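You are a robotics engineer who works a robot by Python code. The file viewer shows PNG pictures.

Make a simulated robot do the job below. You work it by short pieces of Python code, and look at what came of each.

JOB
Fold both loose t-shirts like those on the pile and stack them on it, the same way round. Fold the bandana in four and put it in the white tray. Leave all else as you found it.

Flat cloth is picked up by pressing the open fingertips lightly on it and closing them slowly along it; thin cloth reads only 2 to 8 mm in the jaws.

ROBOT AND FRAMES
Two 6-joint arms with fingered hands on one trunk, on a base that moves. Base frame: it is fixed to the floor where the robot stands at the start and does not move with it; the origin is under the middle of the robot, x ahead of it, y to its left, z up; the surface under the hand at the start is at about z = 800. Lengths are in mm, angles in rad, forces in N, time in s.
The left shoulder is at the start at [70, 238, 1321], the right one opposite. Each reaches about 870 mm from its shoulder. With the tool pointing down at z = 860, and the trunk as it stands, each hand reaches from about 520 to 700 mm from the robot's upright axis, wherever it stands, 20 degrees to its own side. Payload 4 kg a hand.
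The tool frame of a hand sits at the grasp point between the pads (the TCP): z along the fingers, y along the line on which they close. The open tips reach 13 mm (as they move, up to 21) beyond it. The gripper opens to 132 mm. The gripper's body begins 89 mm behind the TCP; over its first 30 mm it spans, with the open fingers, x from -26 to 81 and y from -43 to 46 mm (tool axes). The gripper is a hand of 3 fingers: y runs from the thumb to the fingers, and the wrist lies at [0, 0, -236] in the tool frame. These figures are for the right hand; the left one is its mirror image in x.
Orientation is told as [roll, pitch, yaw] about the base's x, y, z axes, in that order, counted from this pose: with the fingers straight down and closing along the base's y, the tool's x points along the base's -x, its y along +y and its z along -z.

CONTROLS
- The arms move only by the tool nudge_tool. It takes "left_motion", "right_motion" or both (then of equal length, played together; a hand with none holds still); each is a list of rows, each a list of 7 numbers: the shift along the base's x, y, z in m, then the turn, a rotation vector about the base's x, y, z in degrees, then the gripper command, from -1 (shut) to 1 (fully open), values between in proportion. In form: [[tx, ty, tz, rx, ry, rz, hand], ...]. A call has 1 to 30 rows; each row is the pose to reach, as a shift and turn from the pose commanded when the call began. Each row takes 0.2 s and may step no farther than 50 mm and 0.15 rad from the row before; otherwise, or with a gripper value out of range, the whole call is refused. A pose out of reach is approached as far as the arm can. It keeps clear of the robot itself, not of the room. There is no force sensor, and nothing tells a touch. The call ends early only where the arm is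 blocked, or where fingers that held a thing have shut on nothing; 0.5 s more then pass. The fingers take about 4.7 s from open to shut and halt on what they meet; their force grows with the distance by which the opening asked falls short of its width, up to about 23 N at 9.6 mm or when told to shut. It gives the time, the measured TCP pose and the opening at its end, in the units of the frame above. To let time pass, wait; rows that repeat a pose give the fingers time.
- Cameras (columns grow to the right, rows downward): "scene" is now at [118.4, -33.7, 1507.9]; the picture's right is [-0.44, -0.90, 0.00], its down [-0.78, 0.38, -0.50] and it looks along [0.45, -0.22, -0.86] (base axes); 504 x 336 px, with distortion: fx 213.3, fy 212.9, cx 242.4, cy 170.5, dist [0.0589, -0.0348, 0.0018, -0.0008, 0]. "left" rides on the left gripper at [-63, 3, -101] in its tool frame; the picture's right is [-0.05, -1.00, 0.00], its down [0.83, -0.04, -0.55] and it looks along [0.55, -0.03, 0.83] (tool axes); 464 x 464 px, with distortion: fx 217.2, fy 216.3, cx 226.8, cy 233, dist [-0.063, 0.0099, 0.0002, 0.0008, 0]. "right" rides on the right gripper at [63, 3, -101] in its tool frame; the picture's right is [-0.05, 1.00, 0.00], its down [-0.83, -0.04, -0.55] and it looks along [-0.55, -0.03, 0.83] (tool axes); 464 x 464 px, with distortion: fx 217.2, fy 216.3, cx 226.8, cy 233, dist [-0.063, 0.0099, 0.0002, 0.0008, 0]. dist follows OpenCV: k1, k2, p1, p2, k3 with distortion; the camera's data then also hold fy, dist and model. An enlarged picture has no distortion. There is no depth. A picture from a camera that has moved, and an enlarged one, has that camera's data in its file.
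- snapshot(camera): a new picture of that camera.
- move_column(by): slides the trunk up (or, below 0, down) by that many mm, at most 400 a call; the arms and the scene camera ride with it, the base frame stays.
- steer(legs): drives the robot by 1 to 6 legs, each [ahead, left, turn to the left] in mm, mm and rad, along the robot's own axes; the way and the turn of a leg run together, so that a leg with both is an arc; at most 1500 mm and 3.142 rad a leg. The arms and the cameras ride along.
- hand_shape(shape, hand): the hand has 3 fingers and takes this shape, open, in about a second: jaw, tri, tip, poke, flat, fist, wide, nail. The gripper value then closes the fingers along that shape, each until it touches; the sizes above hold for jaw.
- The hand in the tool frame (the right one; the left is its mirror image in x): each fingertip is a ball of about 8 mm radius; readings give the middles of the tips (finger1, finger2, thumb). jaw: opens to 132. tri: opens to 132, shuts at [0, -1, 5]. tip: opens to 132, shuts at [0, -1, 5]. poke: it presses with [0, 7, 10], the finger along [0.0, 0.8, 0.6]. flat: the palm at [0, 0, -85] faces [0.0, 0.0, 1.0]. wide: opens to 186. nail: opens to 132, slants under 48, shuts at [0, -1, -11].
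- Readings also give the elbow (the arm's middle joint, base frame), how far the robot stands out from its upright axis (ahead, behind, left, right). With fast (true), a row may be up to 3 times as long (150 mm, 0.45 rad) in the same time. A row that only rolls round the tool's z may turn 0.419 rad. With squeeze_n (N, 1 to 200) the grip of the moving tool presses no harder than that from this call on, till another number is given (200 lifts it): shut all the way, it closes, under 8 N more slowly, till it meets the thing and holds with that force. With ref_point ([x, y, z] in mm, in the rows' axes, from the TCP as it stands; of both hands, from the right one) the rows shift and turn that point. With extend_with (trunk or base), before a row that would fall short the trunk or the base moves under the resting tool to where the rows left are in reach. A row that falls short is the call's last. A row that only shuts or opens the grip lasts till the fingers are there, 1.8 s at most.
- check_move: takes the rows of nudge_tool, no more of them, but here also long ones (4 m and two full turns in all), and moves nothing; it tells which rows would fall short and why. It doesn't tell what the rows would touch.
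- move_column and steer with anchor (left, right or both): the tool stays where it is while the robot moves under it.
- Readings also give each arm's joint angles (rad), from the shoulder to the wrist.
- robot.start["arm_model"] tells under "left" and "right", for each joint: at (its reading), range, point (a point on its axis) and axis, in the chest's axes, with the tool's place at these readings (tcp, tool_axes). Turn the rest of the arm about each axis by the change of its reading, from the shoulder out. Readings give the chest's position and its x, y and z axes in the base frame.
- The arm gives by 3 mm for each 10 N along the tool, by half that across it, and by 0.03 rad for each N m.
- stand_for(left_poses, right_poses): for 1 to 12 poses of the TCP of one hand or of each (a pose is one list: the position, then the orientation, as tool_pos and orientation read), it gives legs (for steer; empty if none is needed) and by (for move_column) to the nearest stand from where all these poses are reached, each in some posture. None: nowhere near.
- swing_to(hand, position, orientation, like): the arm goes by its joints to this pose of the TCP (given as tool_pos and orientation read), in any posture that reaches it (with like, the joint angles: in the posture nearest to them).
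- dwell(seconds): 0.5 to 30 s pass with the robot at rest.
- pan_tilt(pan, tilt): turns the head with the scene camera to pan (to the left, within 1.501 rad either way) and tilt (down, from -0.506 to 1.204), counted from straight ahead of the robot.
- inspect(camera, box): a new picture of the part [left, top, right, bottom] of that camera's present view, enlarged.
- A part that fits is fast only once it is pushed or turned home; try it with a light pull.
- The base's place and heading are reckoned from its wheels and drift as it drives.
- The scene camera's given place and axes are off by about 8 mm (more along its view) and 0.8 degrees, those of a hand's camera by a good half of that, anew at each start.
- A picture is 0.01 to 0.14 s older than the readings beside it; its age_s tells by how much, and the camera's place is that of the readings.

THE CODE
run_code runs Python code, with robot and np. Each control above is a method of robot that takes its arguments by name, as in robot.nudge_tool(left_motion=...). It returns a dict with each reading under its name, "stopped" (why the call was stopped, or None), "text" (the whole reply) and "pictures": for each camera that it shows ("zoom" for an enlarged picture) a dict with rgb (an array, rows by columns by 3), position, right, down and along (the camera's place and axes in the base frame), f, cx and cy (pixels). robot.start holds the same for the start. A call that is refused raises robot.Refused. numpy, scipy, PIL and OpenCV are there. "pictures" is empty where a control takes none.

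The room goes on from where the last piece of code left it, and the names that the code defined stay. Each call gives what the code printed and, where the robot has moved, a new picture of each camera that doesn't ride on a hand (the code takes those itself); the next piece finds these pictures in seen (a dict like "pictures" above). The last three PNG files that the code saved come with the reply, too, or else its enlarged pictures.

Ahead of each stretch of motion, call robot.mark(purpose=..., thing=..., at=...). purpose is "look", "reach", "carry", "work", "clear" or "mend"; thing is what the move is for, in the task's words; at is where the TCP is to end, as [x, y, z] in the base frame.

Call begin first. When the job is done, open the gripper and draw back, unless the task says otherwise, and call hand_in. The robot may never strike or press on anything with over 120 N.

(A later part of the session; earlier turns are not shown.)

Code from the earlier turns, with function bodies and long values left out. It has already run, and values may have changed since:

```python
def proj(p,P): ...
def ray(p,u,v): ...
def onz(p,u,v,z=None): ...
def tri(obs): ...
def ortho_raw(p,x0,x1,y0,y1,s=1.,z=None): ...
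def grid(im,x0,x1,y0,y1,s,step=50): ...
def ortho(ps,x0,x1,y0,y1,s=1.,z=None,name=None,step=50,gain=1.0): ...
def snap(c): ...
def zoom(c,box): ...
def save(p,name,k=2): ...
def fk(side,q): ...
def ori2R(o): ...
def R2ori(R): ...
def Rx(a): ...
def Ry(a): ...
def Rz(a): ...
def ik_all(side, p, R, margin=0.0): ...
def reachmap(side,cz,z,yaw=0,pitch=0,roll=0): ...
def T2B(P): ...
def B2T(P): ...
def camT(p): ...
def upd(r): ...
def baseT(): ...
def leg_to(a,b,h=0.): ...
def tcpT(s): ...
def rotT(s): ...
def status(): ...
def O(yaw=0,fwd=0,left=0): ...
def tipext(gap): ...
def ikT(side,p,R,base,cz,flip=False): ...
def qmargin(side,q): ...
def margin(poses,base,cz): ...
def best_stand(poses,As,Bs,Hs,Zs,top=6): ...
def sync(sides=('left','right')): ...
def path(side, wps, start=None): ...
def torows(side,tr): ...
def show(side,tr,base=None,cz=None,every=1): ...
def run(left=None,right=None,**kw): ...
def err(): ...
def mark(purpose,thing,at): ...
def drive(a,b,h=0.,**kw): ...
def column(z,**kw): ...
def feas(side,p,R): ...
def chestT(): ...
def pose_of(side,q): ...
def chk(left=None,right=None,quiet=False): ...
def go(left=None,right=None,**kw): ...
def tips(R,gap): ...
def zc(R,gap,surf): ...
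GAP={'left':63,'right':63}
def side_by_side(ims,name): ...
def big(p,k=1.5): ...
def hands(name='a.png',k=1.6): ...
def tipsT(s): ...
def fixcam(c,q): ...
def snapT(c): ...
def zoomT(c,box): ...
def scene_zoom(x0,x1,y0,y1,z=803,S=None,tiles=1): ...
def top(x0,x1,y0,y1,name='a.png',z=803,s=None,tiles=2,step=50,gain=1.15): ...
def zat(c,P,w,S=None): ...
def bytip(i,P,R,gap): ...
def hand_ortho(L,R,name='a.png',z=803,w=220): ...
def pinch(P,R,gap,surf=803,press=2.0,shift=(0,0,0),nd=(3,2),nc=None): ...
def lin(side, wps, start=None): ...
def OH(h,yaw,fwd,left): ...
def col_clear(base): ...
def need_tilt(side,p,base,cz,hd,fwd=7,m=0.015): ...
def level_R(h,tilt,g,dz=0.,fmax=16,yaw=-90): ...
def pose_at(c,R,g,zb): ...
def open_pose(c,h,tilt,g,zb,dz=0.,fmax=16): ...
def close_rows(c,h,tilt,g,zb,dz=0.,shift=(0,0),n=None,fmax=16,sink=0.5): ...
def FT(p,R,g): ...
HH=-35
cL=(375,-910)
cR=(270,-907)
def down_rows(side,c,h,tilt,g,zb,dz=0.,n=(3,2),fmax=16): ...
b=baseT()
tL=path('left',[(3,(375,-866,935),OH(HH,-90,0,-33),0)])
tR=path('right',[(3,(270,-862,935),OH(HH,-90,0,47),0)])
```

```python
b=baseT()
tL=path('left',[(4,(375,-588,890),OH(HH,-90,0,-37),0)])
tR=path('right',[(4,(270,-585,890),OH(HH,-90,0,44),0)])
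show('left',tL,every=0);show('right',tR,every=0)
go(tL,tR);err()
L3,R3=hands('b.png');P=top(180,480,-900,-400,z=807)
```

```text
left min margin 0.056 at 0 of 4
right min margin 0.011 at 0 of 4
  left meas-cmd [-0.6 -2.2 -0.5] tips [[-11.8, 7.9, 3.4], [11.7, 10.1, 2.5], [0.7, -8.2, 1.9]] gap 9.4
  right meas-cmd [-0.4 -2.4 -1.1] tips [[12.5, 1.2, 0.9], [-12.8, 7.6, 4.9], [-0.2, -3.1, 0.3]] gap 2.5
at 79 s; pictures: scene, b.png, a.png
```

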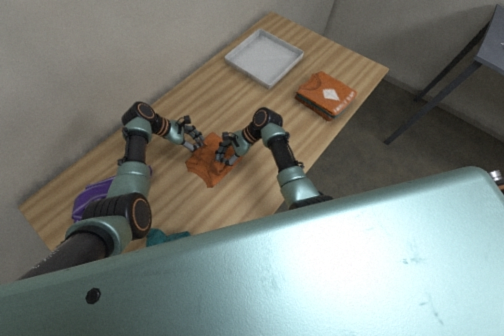

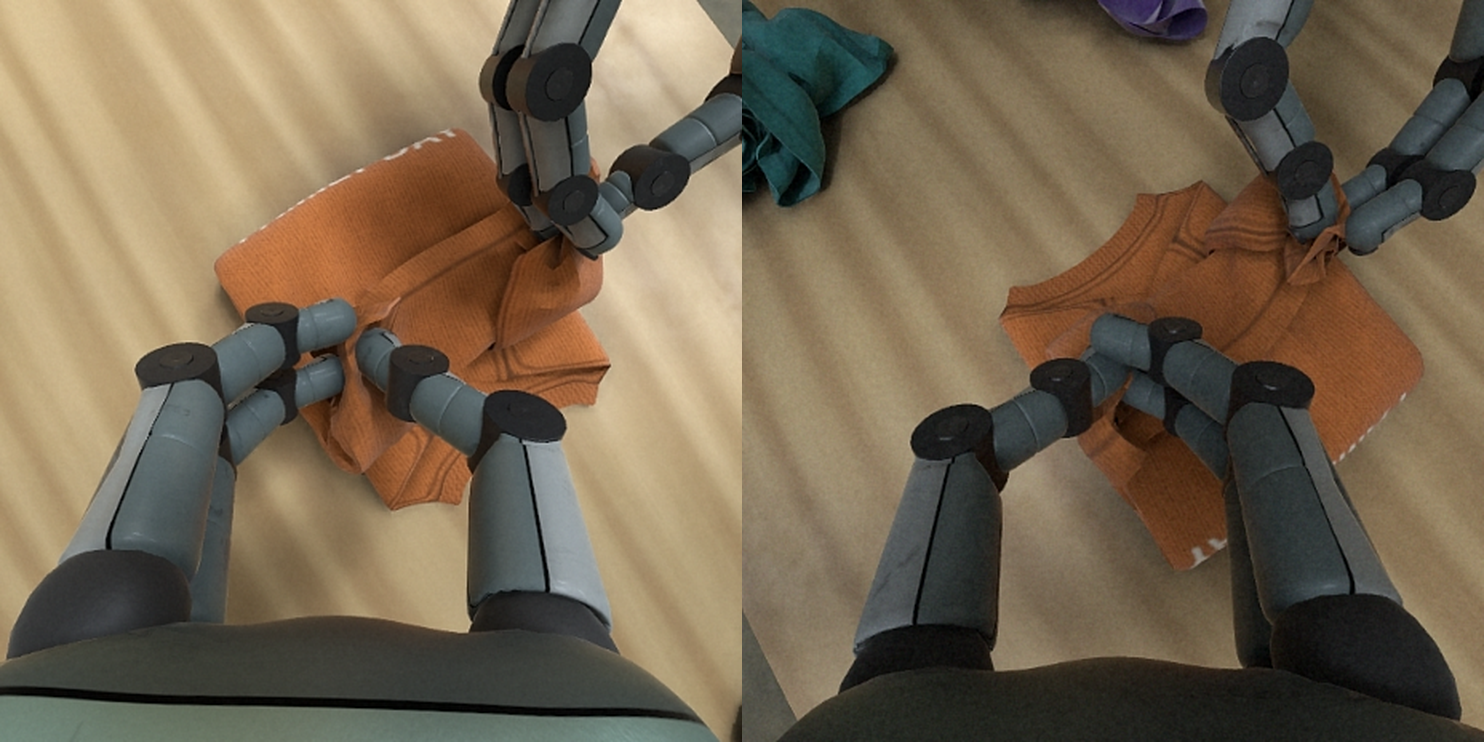

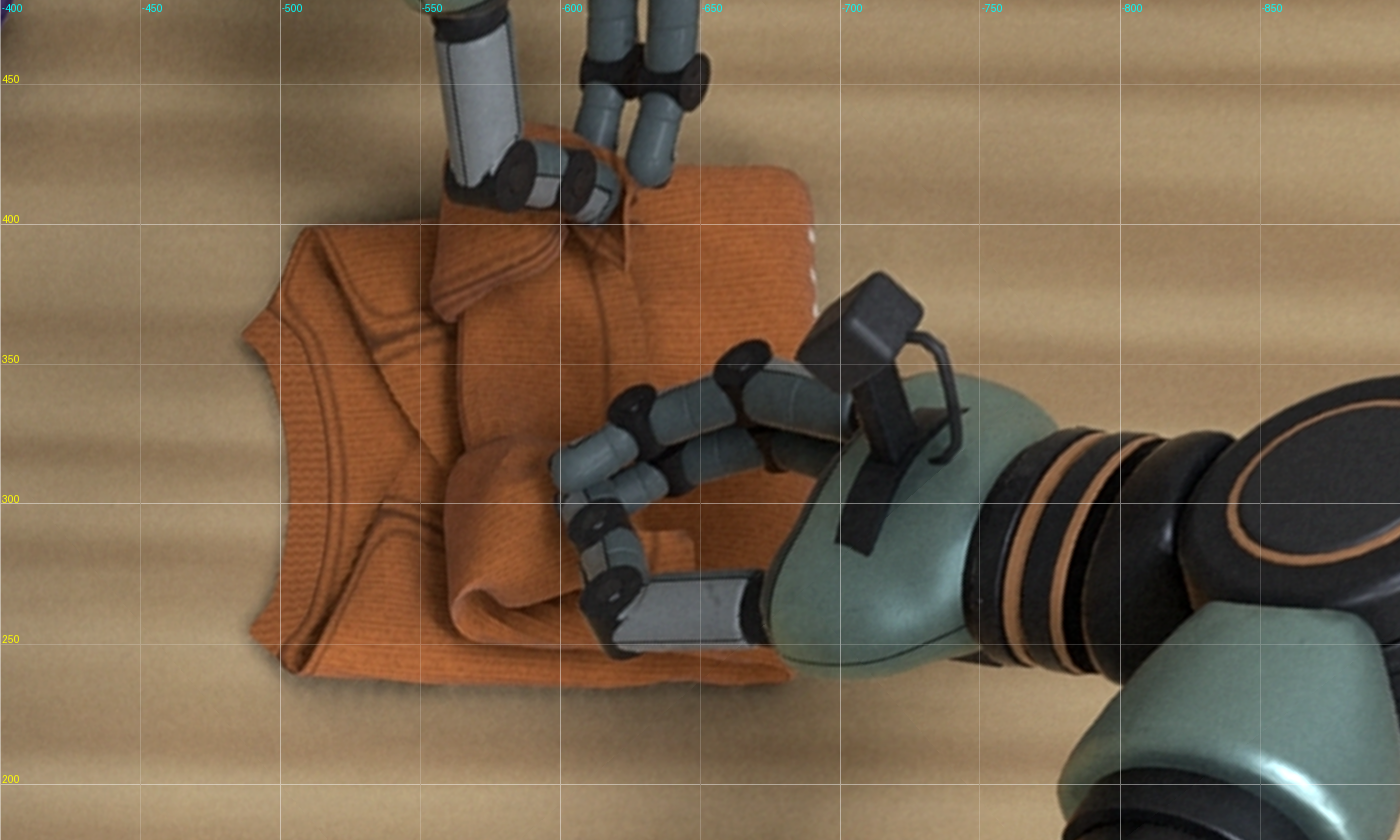

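```python
b=baseT()
mark('work','orange t-shirt, fold hem up to the collar',(322,-482,832))
drive(b[0],b[1]+92,b[2]);status()
y=tcpT('left')[1]
tL=path('left',[(4,(378,-480,838),OH(HH,-90,0,-35),0),(7,(378,-470,838),OH(HH,-90,-2,-32),36)])
tR=path('right',[(4,(266,-478,838),OH(HH,-90,0,45),0),(7,(266,-468,838),OH(HH,-90,-2,47),36)])
show('left',tL,every=0);show('right',tR,every=0)
go(tL,tR);err()
L3,R3=hands('b.png');P=top(180,480,-800,-360,z=807)
```

```text
clock: 83.5
left_tool_pos: [551.2, -460.3, 889.1]
left_orientation: [0.0, -0.644, -2.419]
left_finger_gap: 9.4
left_shape: jaw
left_fingertips: [[-11.8, 7.9, 3.4], [11.7, 10.1, 2.5], [0.7, -8.2, 1.9]]
left_joint angles: [0.536, -0.115, 0.0, 0.913, 0.548, -1.433, -0.019]
left_elbow: [469.0, -117.0, 1147.0]
right_tool_pos: [449.8, -432.8, 888.9]
right_orientation: [-0.005, 0.77, -2.419]
right_finger_gap: 2.5
right_shape: jaw
right_fingertips: [[12.5, 1.2, 0.9], [-12.8, 7.6, 4.9], [-0.2, -3.1, 0.3]]
right_joint angles: [0.208, -0.117, 0.0, 1.33, 0.654, -1.527, -0.002]
right_elbow: [107.0, -314.0, 1100.0]
trunk travel left (down, up): [-851.0, 89.0]
robot x, y, heading: [147.4, -59.2, -0.844]
stands out: [620.0, 250.0, 300.0, 300.0]
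chest position: [149.8, -60.5, 1405.3]
chest axes: [[0.6651, -0.7467, -0.0027], [0.7467, 0.6651, 0.0], [0.0018, -0.0021, 1.0]]
head pan, tilt: [-0.25, 1.152]
stopped in leg 1: the robot was blocked (the scanner: something stands in the base's way); the commanded pose is now the measured one
t 83.5 stopped stopped in leg 1: the robot was blocked (the scanner: something stands in the base's way); the commanded pose is now the measured one base [-112.271 -224.612   -0.608] chest z 1405.3
  left [ 374.  -520.4  889.1] [   0.   -36.9 -125.1] gap 9.4 q [0.54, -0.12, 0.0, 0.91, 0.55, -1.43, -0.02]
  right [ 269.  -517.3  888.9] [  -0.3   44.1 -125.1] gap 2.5 q [0.21, -0.12, 0.0, 1.33, 0.65, -1.53, -0.0]
left min margin 0.078 at 0 of 11
right min margin -0.005 at 7 of 11
right hand would fall short: row 8, 9, 10 (row 8: the arm would meet the robot's body; short by 4.0 mm and 0.017 rad; another posture of the arm reaches the last pose; with extend_with the robot looks for a place from which the rows are in reach)
Traceback (most recent call last):
  File "code40", line 9, in <module>
    go(tL,tR);err()
    ~~^^^^^^^
  File "code15", line 22, in go
    assert chk(left,right,True),'not in reach'
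           ~~~^^^^^^^^^^^^^^^^^
AssertionError: not in reach
at 84 s; pictures: scene
```

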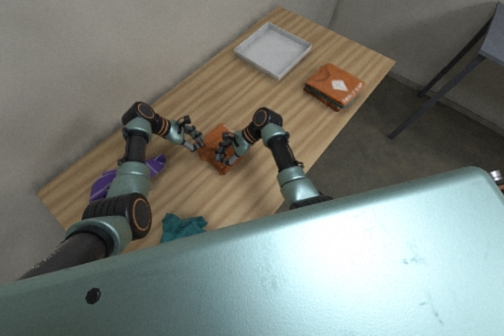

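```python
tL=path('left',[(4,(378,-484,838),OH(HH,-90,0,-33),0),(7,(378,-476,838),OH(HH,-90,-2,-31),36)])
tR=path('right',[(4,(266,-482,838),OH(HH,-90,0,48),0),(7,(266,-474,838),OH(HH,-90,-2,50),36)])
show('left',tL,every=0);show('right',tR,every=0)
go(tL,tR);err()
L3,R3=hands('b.png');P=top(180,480,-800,-360,z=807)
```

```text
left min margin 0.073 at 0 of 11
right min margin 0.027 at 6 of 11
  left meas-cmd [-0.4  1.1  0.8] tips [[-11.3, 25.5, 4.3], [12.4, 25.1, 4.9], [-0.7, -26.8, 4.5]] gap 35.6
  right meas-cmd [-0.1  0.4  0.1] tips [[11.9, 25.7, 5.5], [-12.7, 26.0, 6.2], [0.0, -27.6, 4.0]] gap 35.3
at 87 s; pictures: scene, b.png, a.png
```

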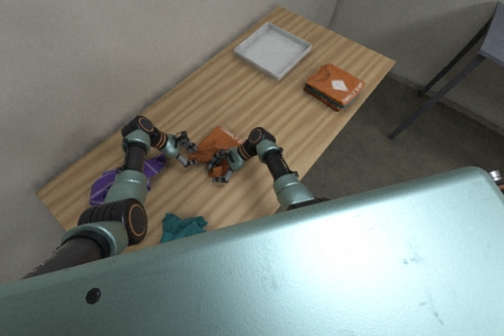

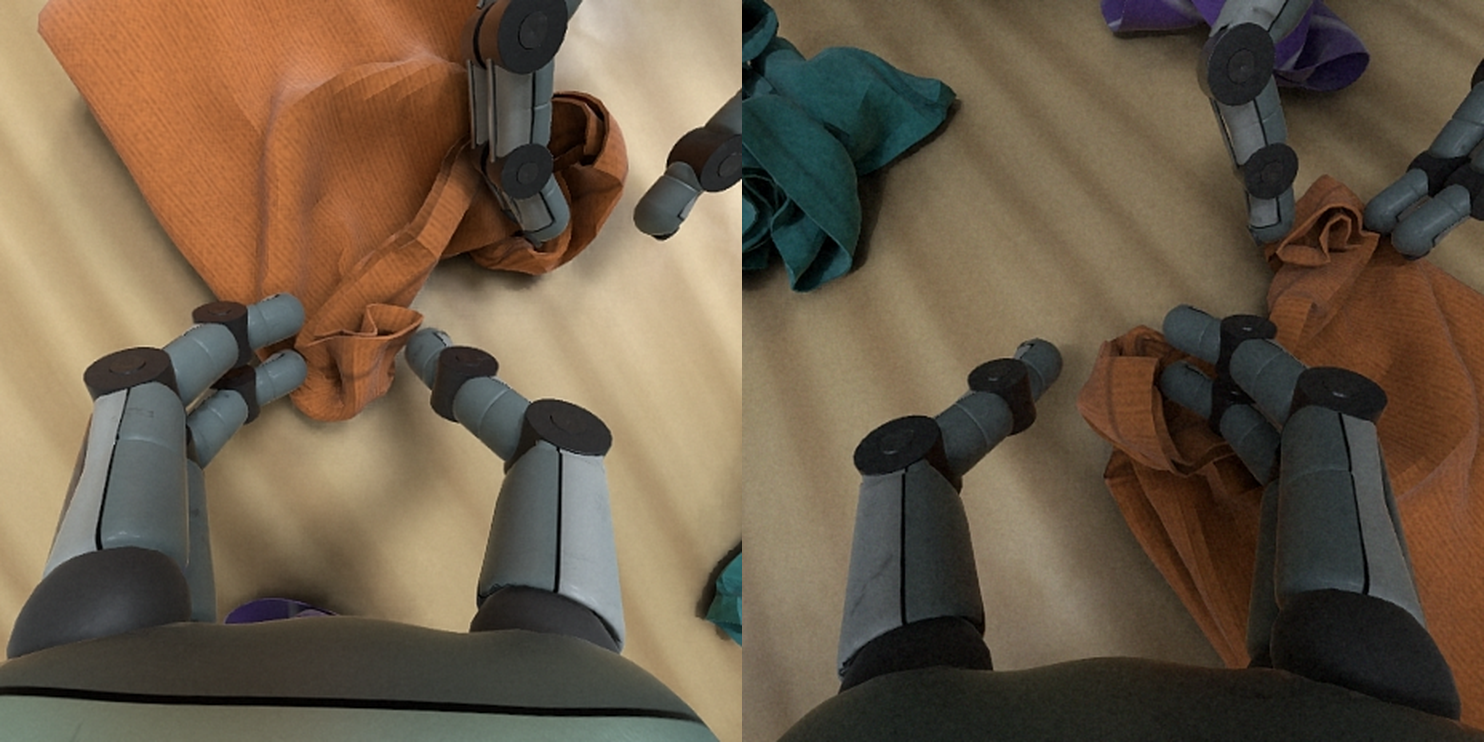

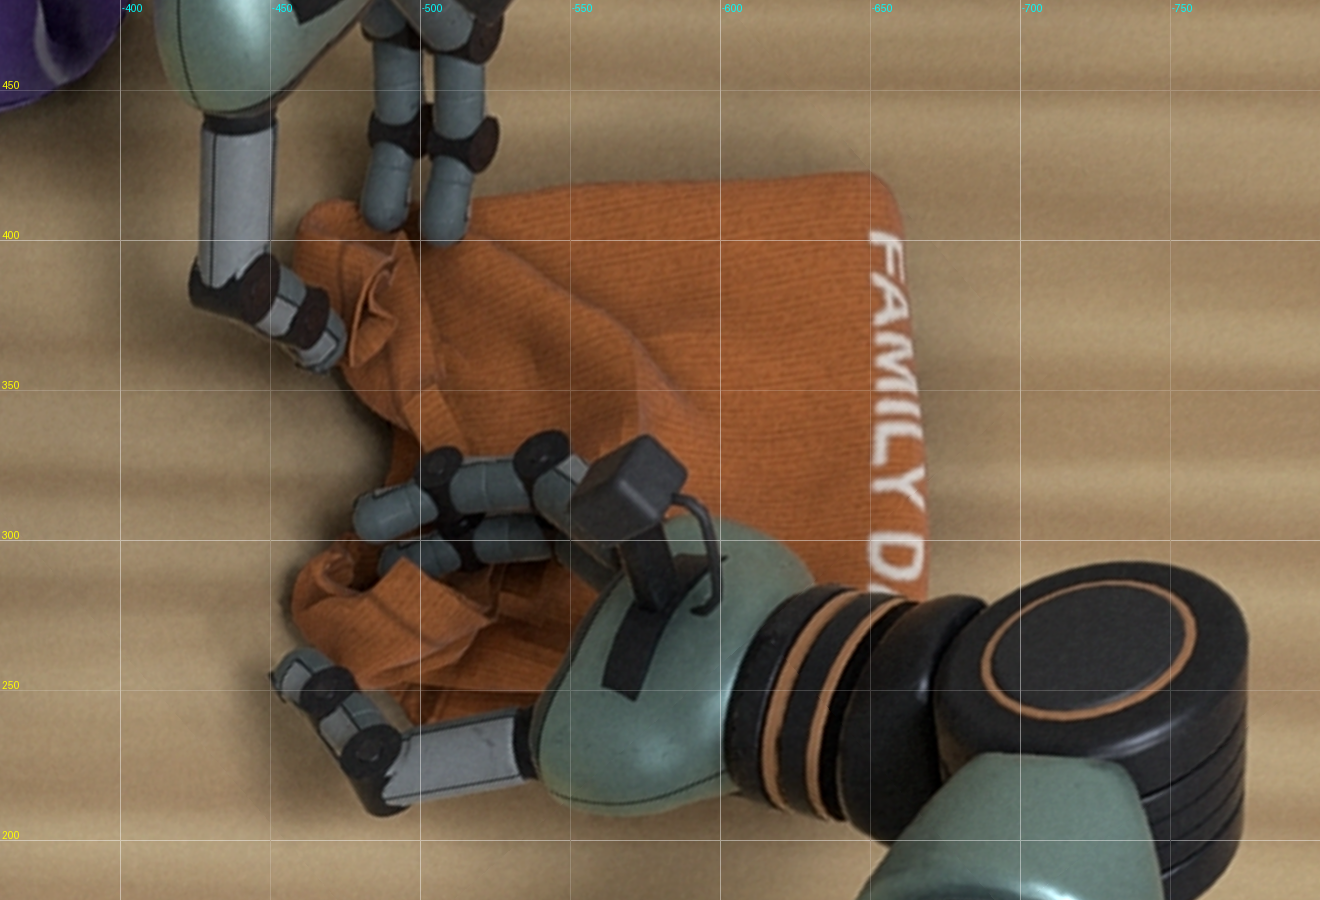

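```python
print(tipsT('left').round(),tipsT('right').round())
mark('clear','orange t-shirt, hem corners',(330,-440,900))
tL=path('left',[(3,(372,-452,834),OH(HH,-90,-6,-27),36),(3,(366,-422,834),OH(HH,-90,-6,-24),36),(4,(385,-440,900),OH(HH,-90,0,-27),38)])
tR=path('right',[(3,(250,-455,836),OH(HH,-90,-6,54),36),(3,(228,-435,836),OH(HH,-90,-6,57),36),(4,(228,-455,900),OH(HH,-90,0,56),38)])
show('left',tL,every=0);show('right',tR,every=0)
go(tL,tR);err()
L3,R3=hands('b.png');P=top(180,480,-800,-360,z=807)
```

```text
[[ 391. -500.  840.]
 [ 402. -483.  828.]
 [ 354. -461.  836.]] [[ 294. -478.  843.]
 [ 285. -491.  824.]
 [ 245. -456.  836.]]
left min margin 0.094 at 0 of 10
right min margin 0.034 at 0 of 10
  left meas-cmd [-0.6  1.1  0.8] tips [[-11.8, 26.8, 6.1], [12.3, 27.0, 4.2], [0.7, -28.2, 4.2]] gap 37.4
  right meas-cmd [-0.2 -0.3  0.8] tips [[11.7, 26.8, 5.5], [-12.1, 26.9, 5.1], [0.5, -27.8, 4.8]] gap 36.7
at 90 s; pictures: scene, b.png, a.png
```

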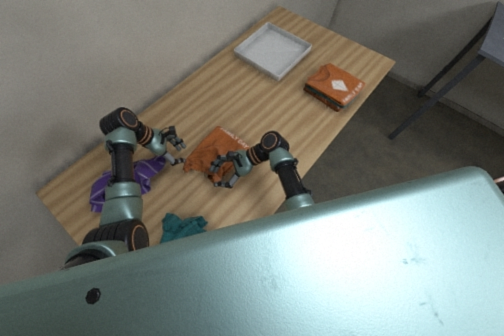

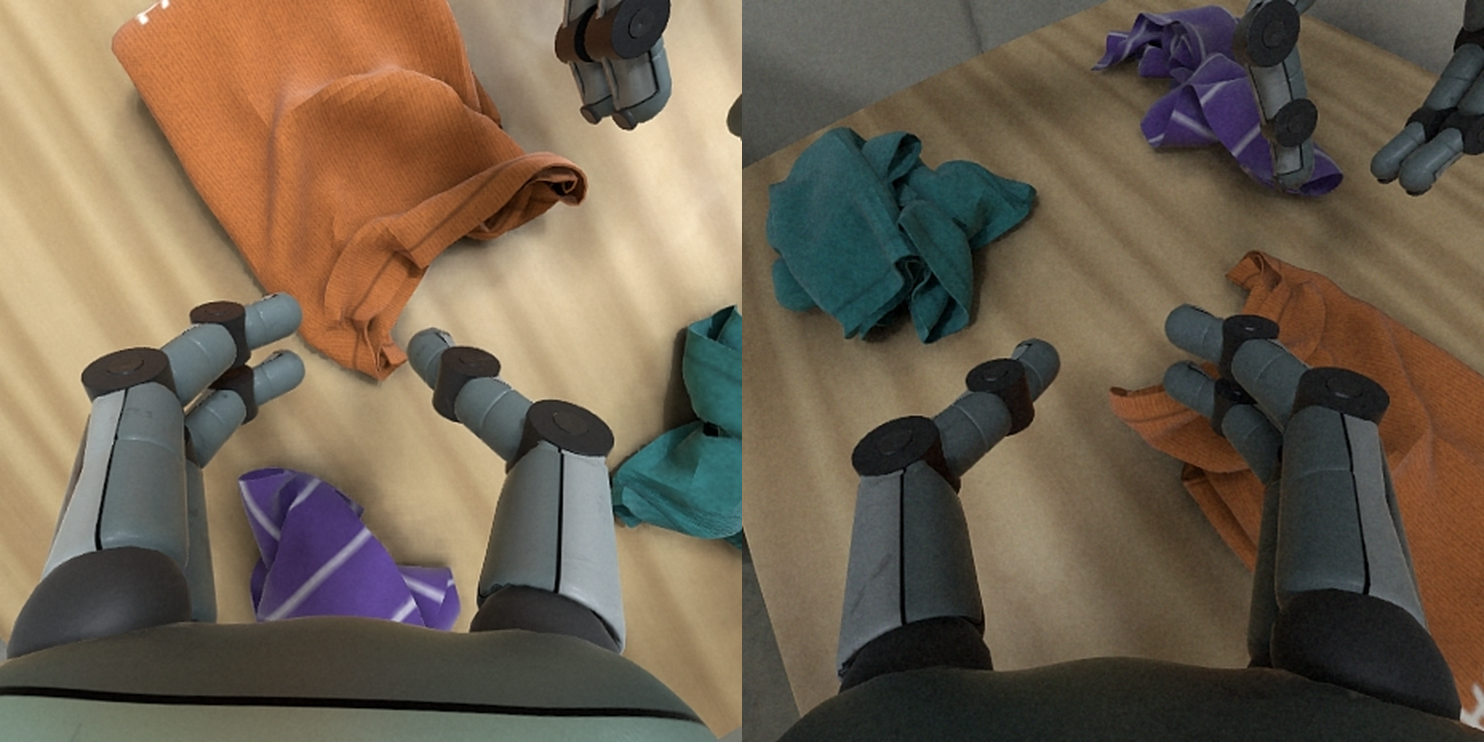

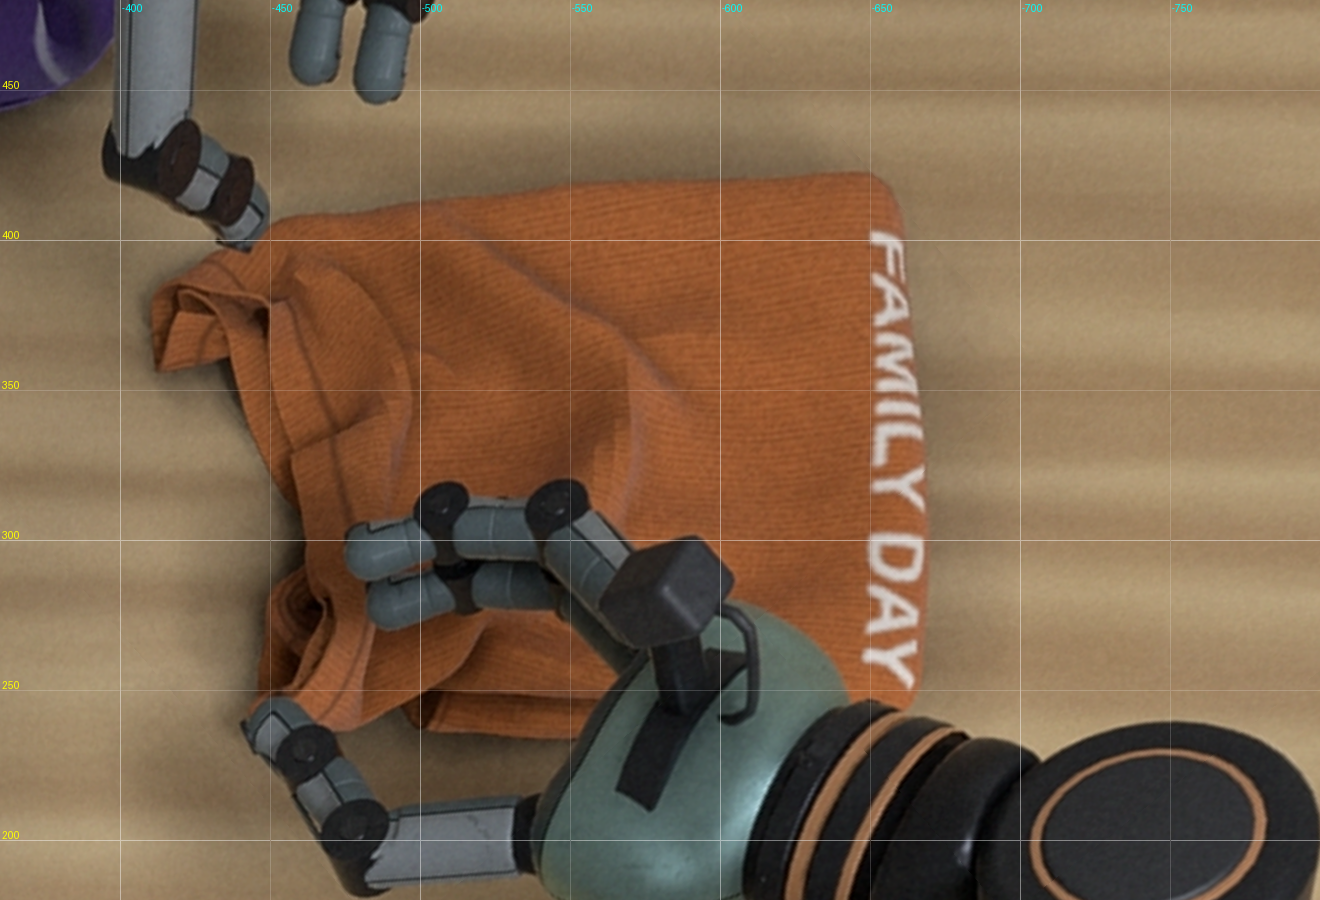

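```python
b=baseT()
for s in('left','right'):
    pr=Rz(-b[2])@(tcpT(s)-[b[0],b[1],0]);print(s,pr.round(),(pr+[-190,-345,0]).round())
mark('reach','orange t-shirt, folded packet',(327,-565,880))
drive(-190,-345,0);status()
P=top(150,520,-800,-330,z=815)
```

```text
left [530. 108. 901.] [ 340. -237.  901.]
right [411.   5. 901.] [ 221. -340.  901.]
t 92.2 stopped None base [-1.87570e+02 -3.47483e+02 -2.80000e-02] chest z 1405.3
  left [ 342.6 -252.   900.6] [  0.1 -27.  -91.8] gap 37.4 q [0.37, -0.06, 0.0, 1.28, 0.42, -1.63, 0.04]
  right [ 219.7 -351.1  899.9] [  0.   56.  -91.8] gap 36.7 q [-0.01, -0.12, 0.0, 1.5, 0.86, -1.52, -0.06]
at 92 s; pictures: scene, a.png
```

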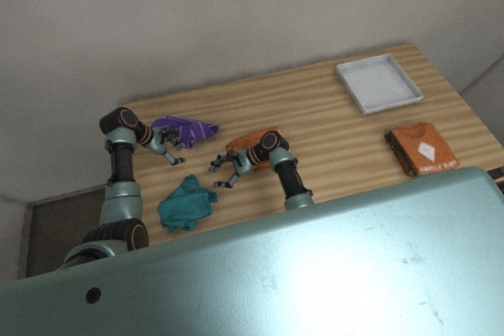

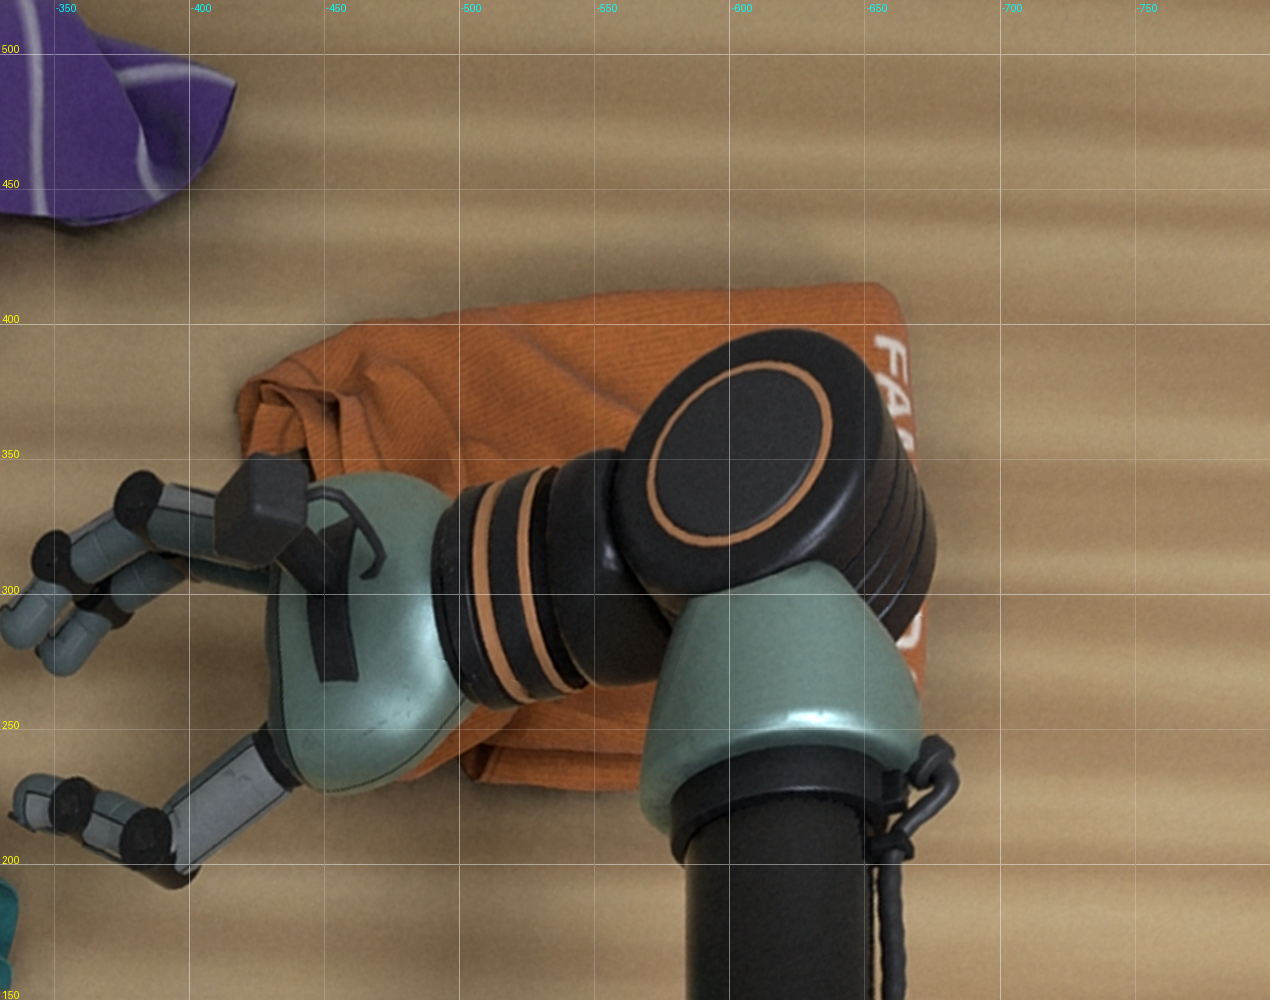

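```python
tR=path('right',[(6,(280,-480,900),O(-90,0,22),90),(6,(319,-565,885),O(-90,0,0),132)])
show('right',tR,every=0);go(right=tR)
r=upd(robot.hand_shape(shape='wide',hand='right'));print(r['text']);GAP['right']=132
R3=snapT('right');save(R3,'b.png');ortho(R3,180,460,-700,-400,3,z=812,step=20,gain=1.4,name='a.png');print(tipsT('right').round(1))
```

```text
right min margin 0.060 at 0 of 12
clock: 96.1
left_tool_pos: [582.2, -193.2, 901.0]
left_orientation: [0.002, -0.469, -1.838]
left_finger_gap: 37.4
left_shape: jaw
left_fingertips: [[-11.8, 26.8, 6.1], [12.3, 27.0, 4.2], [0.7, -28.2, 4.2]]
left_joint angles: [0.365, -0.056, 0.0, 1.288, 0.417, -1.635, 0.045]
left_elbow: [303.0, -1.0, 1117.0]
right_tool_pos: [486.3, -491.9, 885.1]
right_orientation: [0.0, 0.002, -1.808]
right_finger_gap: 184.7
right_shape: wide
right_fingertips: [[11.8, 100.7, -11.9], [-12.3, 102.0, -11.7], [-0.1, -100.7, -14.9]]
right_joint angles: [0.314, -0.075, 0.0, 1.389, -0.07, -1.702, -0.012]
right_elbow: [176.0, -415.0, 1111.0]
trunk travel left (down, up): [-851.0, 89.0]
robot x, y, heading: [45.3, -161.3, -0.264]
stands out: [630.0, 270.0, 300.0, 300.0]
chest position: [44.7, -158.5, 1405.3]
chest axes: [[0.9656, -0.2602, -0.0026], [0.2602, 0.9656, 0.0], [0.0025, -0.0007, 1.0]]
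head pan, tilt: [-0.25, 1.152]
[[ 419.  -554.6  897. ]
 [ 420.3 -578.7  896.8]
 [ 217.6 -566.2  900. ]]
at 96 s; pictures: scene, b.png, a.png
```

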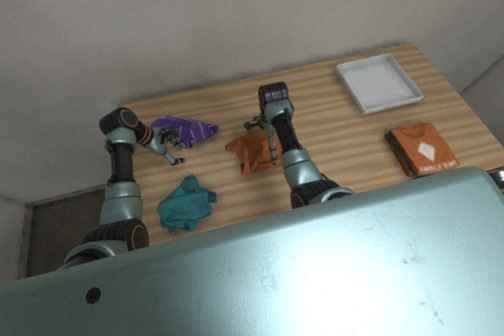

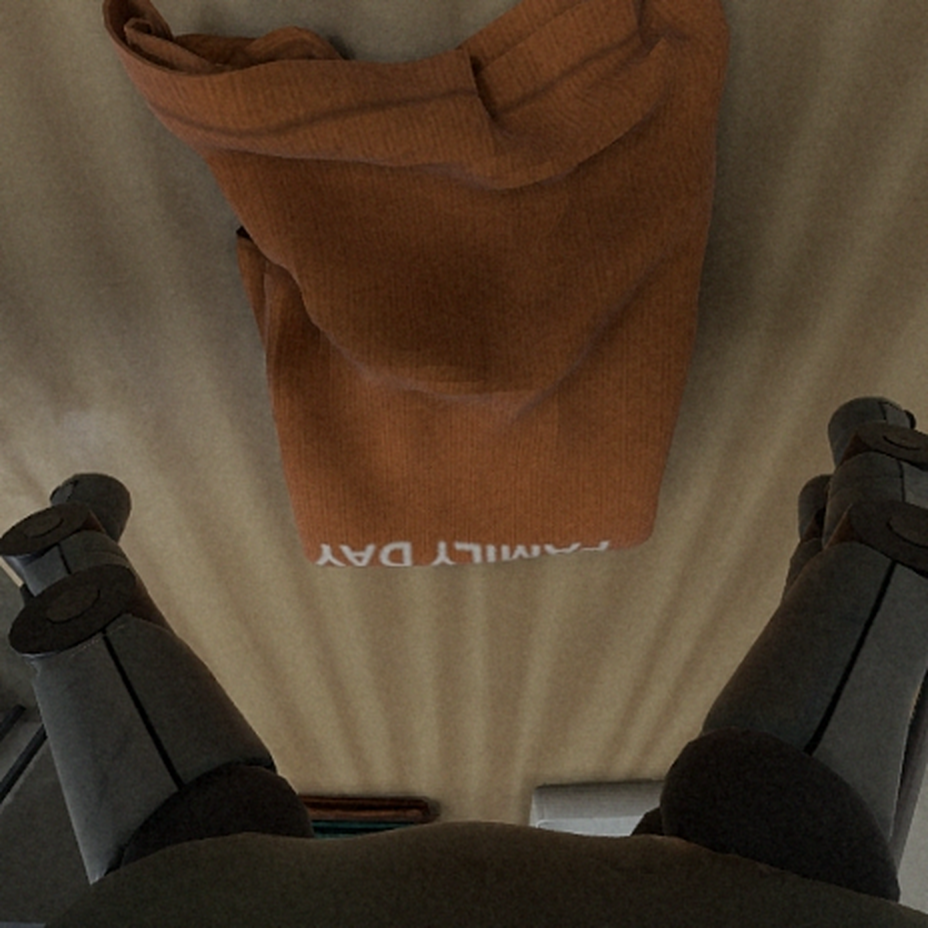

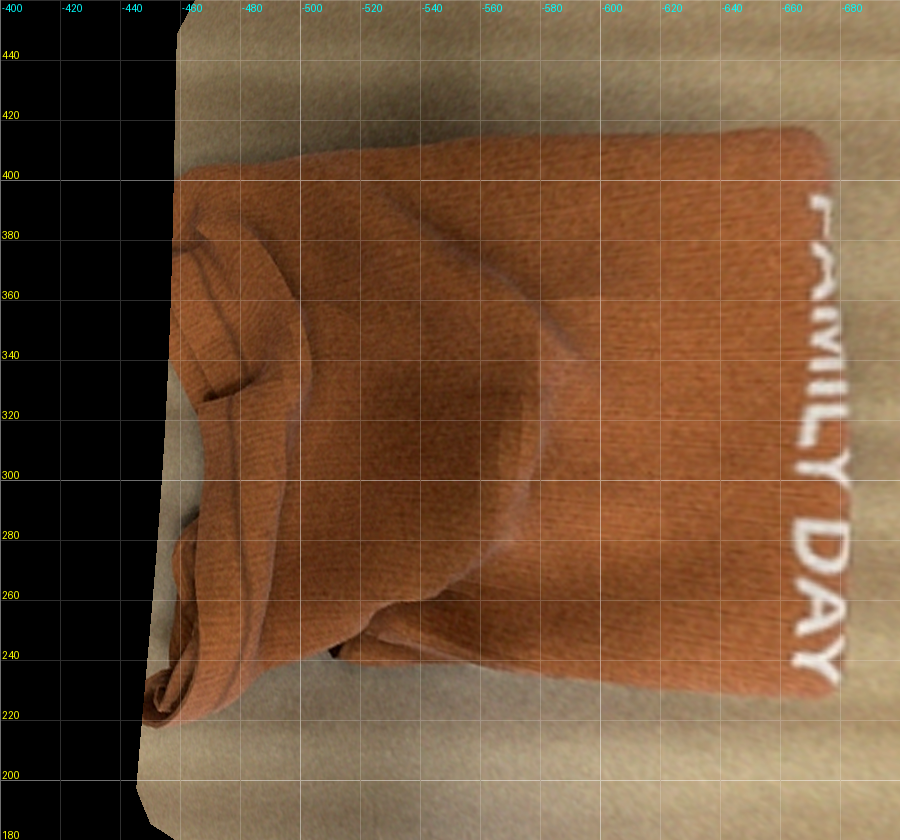

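```python
W=lambda g:g*132/186
Rw=O(-90,0.9,0)
tR=lin('right',[(3,(324,-570,830),Rw,132),(3,(324,-570,799),Rw,132),(5,(324,-570,802),Rw,W(164))])
go(right=tR);err();print(tipsT('right').round(1))
R3=snapT('right');save(R3,'b.png')
```

```text
left meas-cmd [-0.4 -1.3  0.2] tips [[-11.8, 26.8, 6.1], [12.3, 27.0, 4.2], [0.7, -28.2, 4.2]] gap 37.4
  right meas-cmd [-0.3 -1.2  0.6] tips [[12.5, 88.1, -3.6], [-12.2, 89.3, -5.2], [-0.5, -90.8, -6.0]] gap 162.7
[[ 411.7 -558.7  807.1]
 [ 412.9 -583.4  808.5]
 [ 232.8 -571.8  807.8]]
at 99 s; pictures: scene, b.png
```

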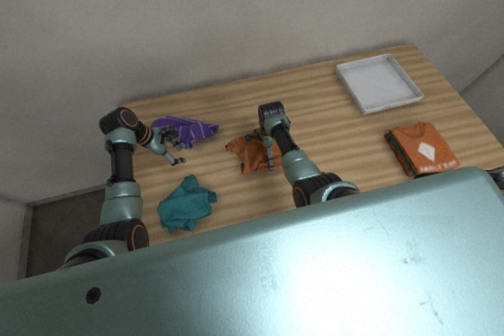

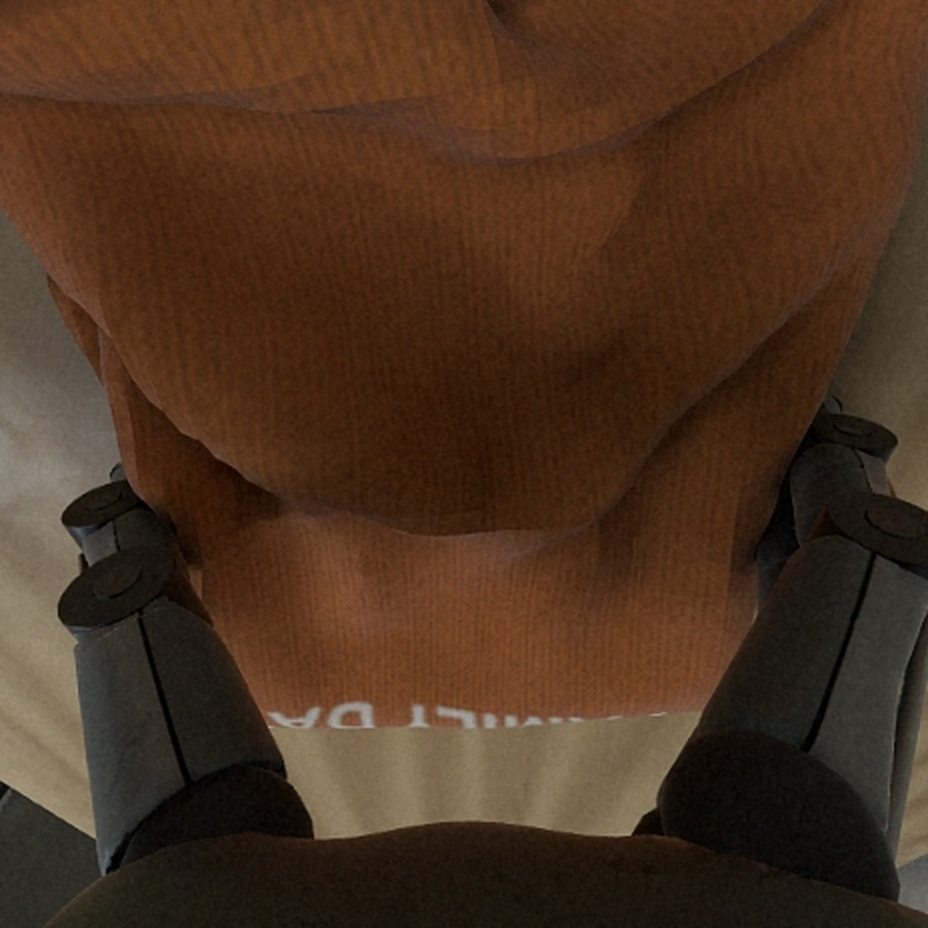

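```python
mark('work','orange t-shirt, turn the packet',(305,-600,808))
tR=lin('right',[(2,(324,-570,807.5),Rw,W(154))])
st=tR[-1];n=15
for i in range(1,n+1):
    u=i/n;u=0.5*u+0.5*(3*u*u-2*u**3)
    tR.append((np.array([324-19*u,-570-30*u,807.5]),OH(90*u,-90,0.5,0),W(154)))
show('right',tR,every=0);go(right=tR);err();print(tipsT('right').round(1))
R3=snapT('right');save(R3,'b.png');P=top(130,500,-800,-400,z=815)
```

```text
right min margin 0.109 at 1 of 17
  left meas-cmd [-1.4 -1.   0.8] tips [[-11.8, 26.8, 6.1], [12.3, 27.0, 4.2], [0.7, -28.2, 4.2]] gap 37.4
  right meas-cmd [-0.2 -0.8  3.9] tips [[12.1, 71.0, 5.0], [-11.4, 71.3, 5.6], [-0.3, -74.1, 3.0]] gap 126.0
[[ 293.4 -529.6  806.9]
 [ 316.9 -529.5  806.3]
 [ 304.3 -674.8  807.9]]
at 104 s; pictures: scene, b.png, a.png
```

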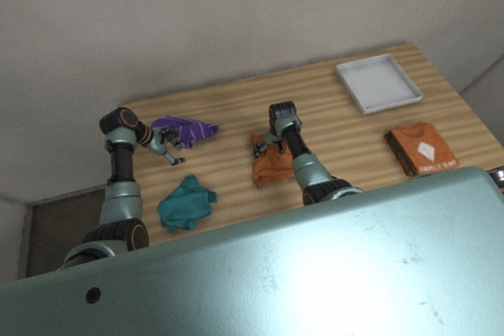

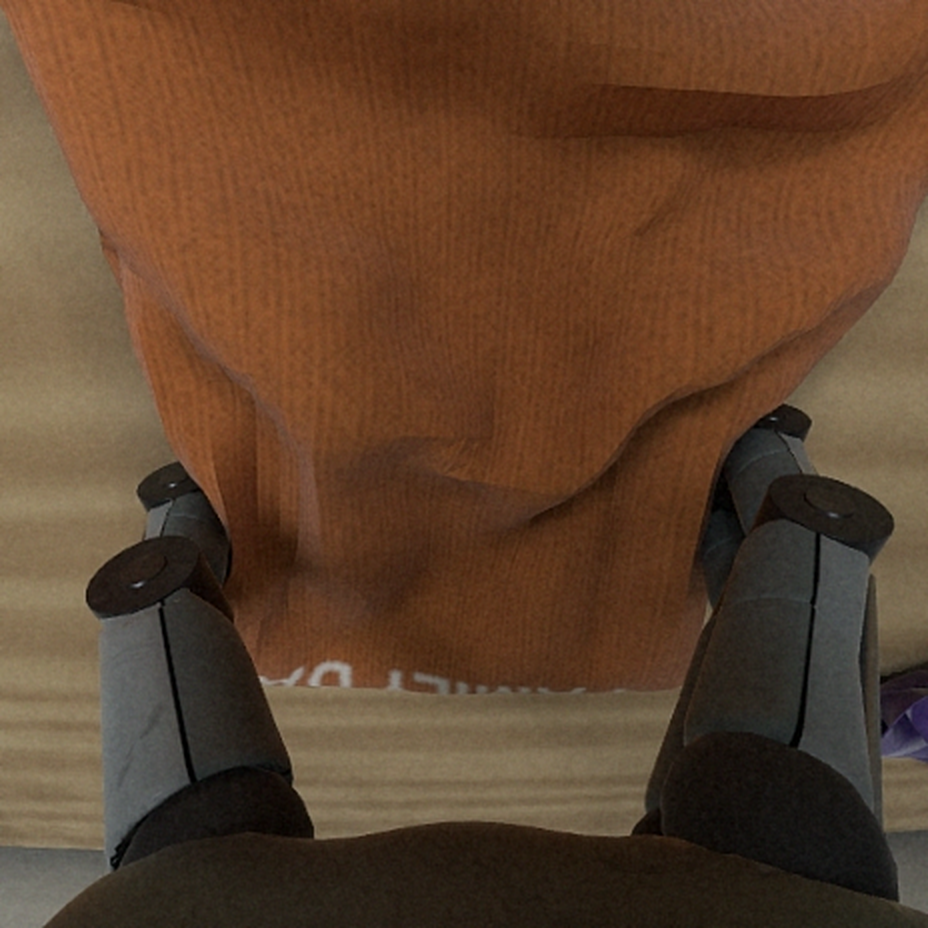

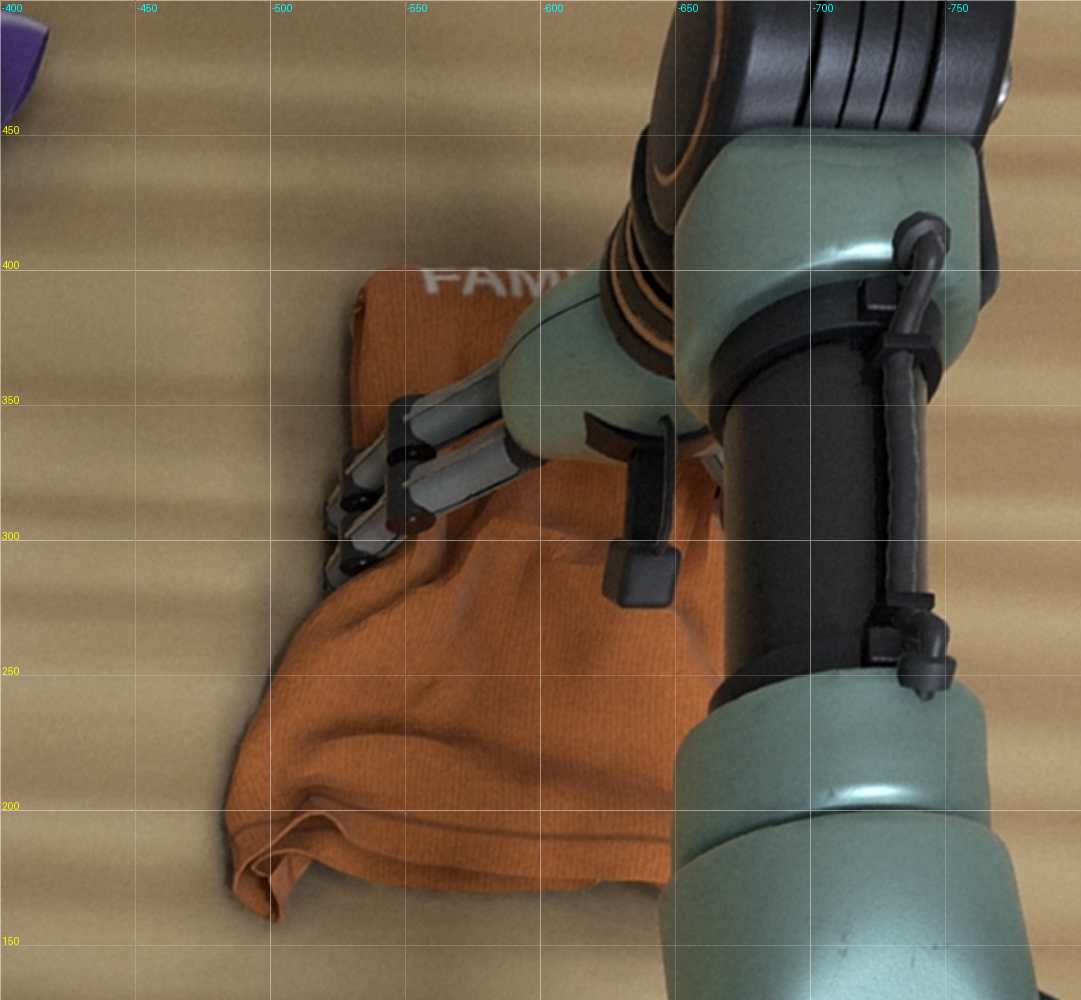

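```python
mark('clear','orange t-shirt, packet',(330,-640,930))
Rn=OH(90,-90,0.5,0)
tR=lin('right',[(2,(305,-600,813),Rn,W(170)),(7,(305,-600,806),Rn,132),(4,(305,-602,890),Rn,132)])
go(right=tR);err()
R3=snapT('right');save(R3,'b.png');P=top(130,500,-800,-400,z=815)
```

```text
left meas-cmd [-0.8 -1.5  0.4] tips [[-11.8, 26.8, 6.1], [12.3, 27.0, 4.2], [0.7, -28.2, 4.2]] gap 37.4
  right meas-cmd [-1.2 -1.7  0.2] tips [[12.1, 102.2, -12.9], [-12.6, 101.7, -12.4], [-0.4, -101.7, -16.8]] gap 185.8
at 107 s; pictures: scene, b.png, a.png
```

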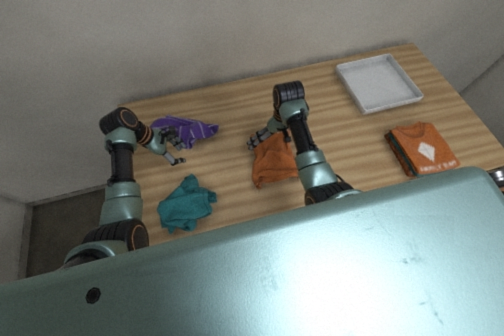

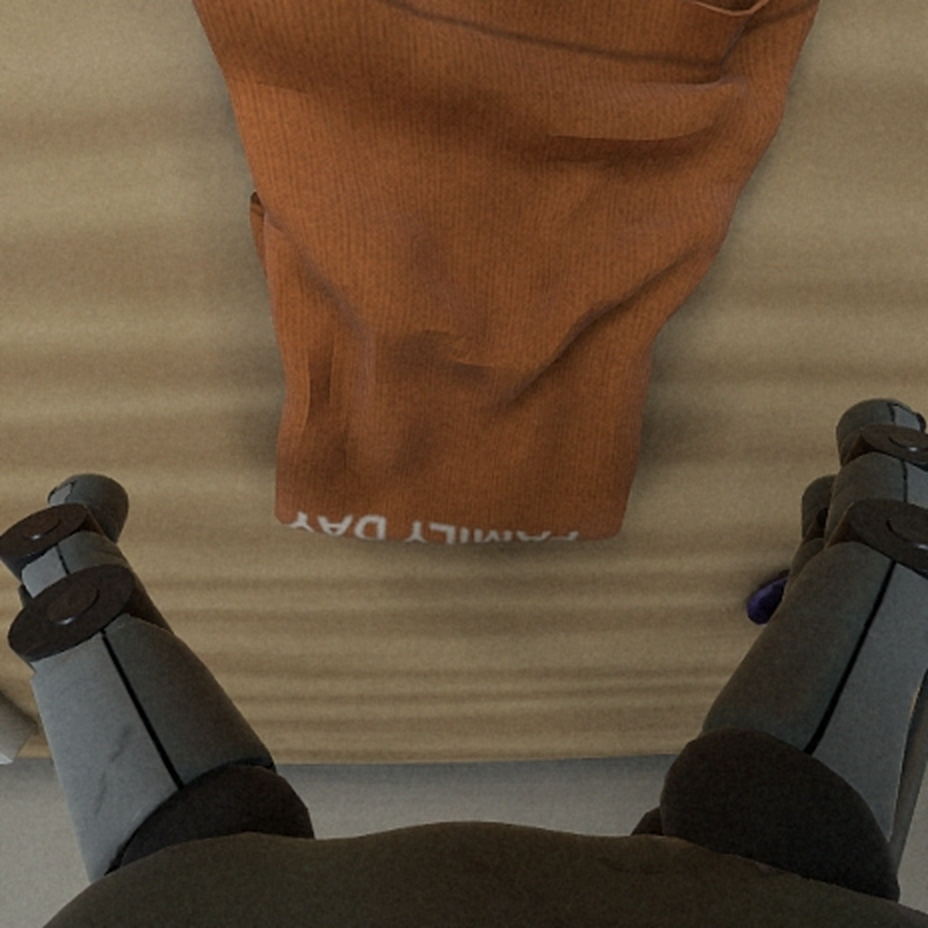

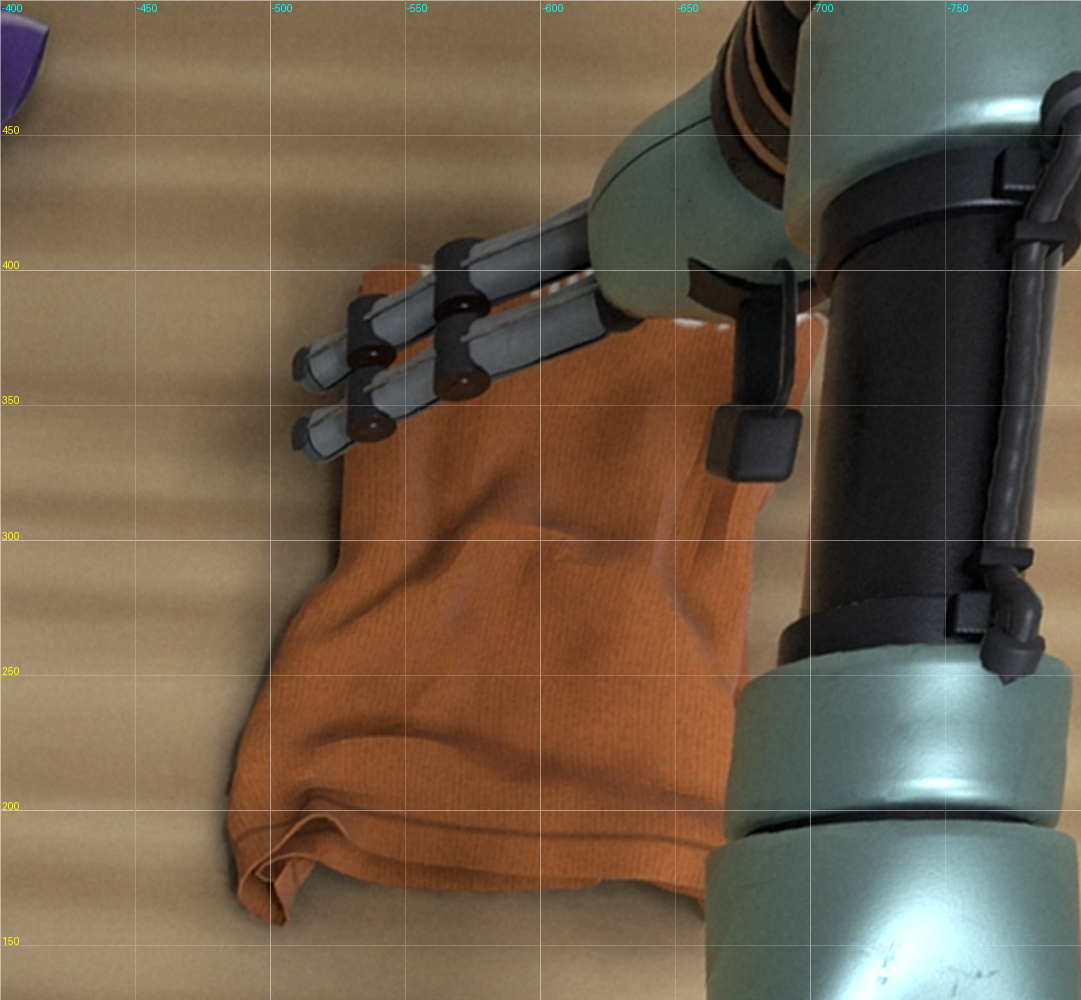

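```python
mark('reach','orange t-shirt, fold corners',(358,-616,870))
r=upd(robot.hand_shape(shape='jaw',hand='right'));GAP['right']=132
drive(-180,-558,np.radians(-6));status()
P=top(130,450,-780,-440,z=820)
save(zat('scene',(290,-600,820),420),'b.png',2.5)
```

```text
t 110.3 stopped None base [-1.81654e+02 -5.57196e+02 -1.04000e-01] chest z 1405.3
  left [ 356.1 -508.3  901.1] [  0.1 -26.8 -96.2] gap 37.4 q [0.36, -0.06, 0.0, 1.29, 0.42, -1.64, 0.04]
  right [ 291.8 -854.4  890. ] [ 0.5  0.2 -4.3] gap 131.8 q [0.28, 0.02, 0.0, 1.46, 0.03, -1.74, -1.6]
at 110 s; pictures: scene, a.png, b.png
```

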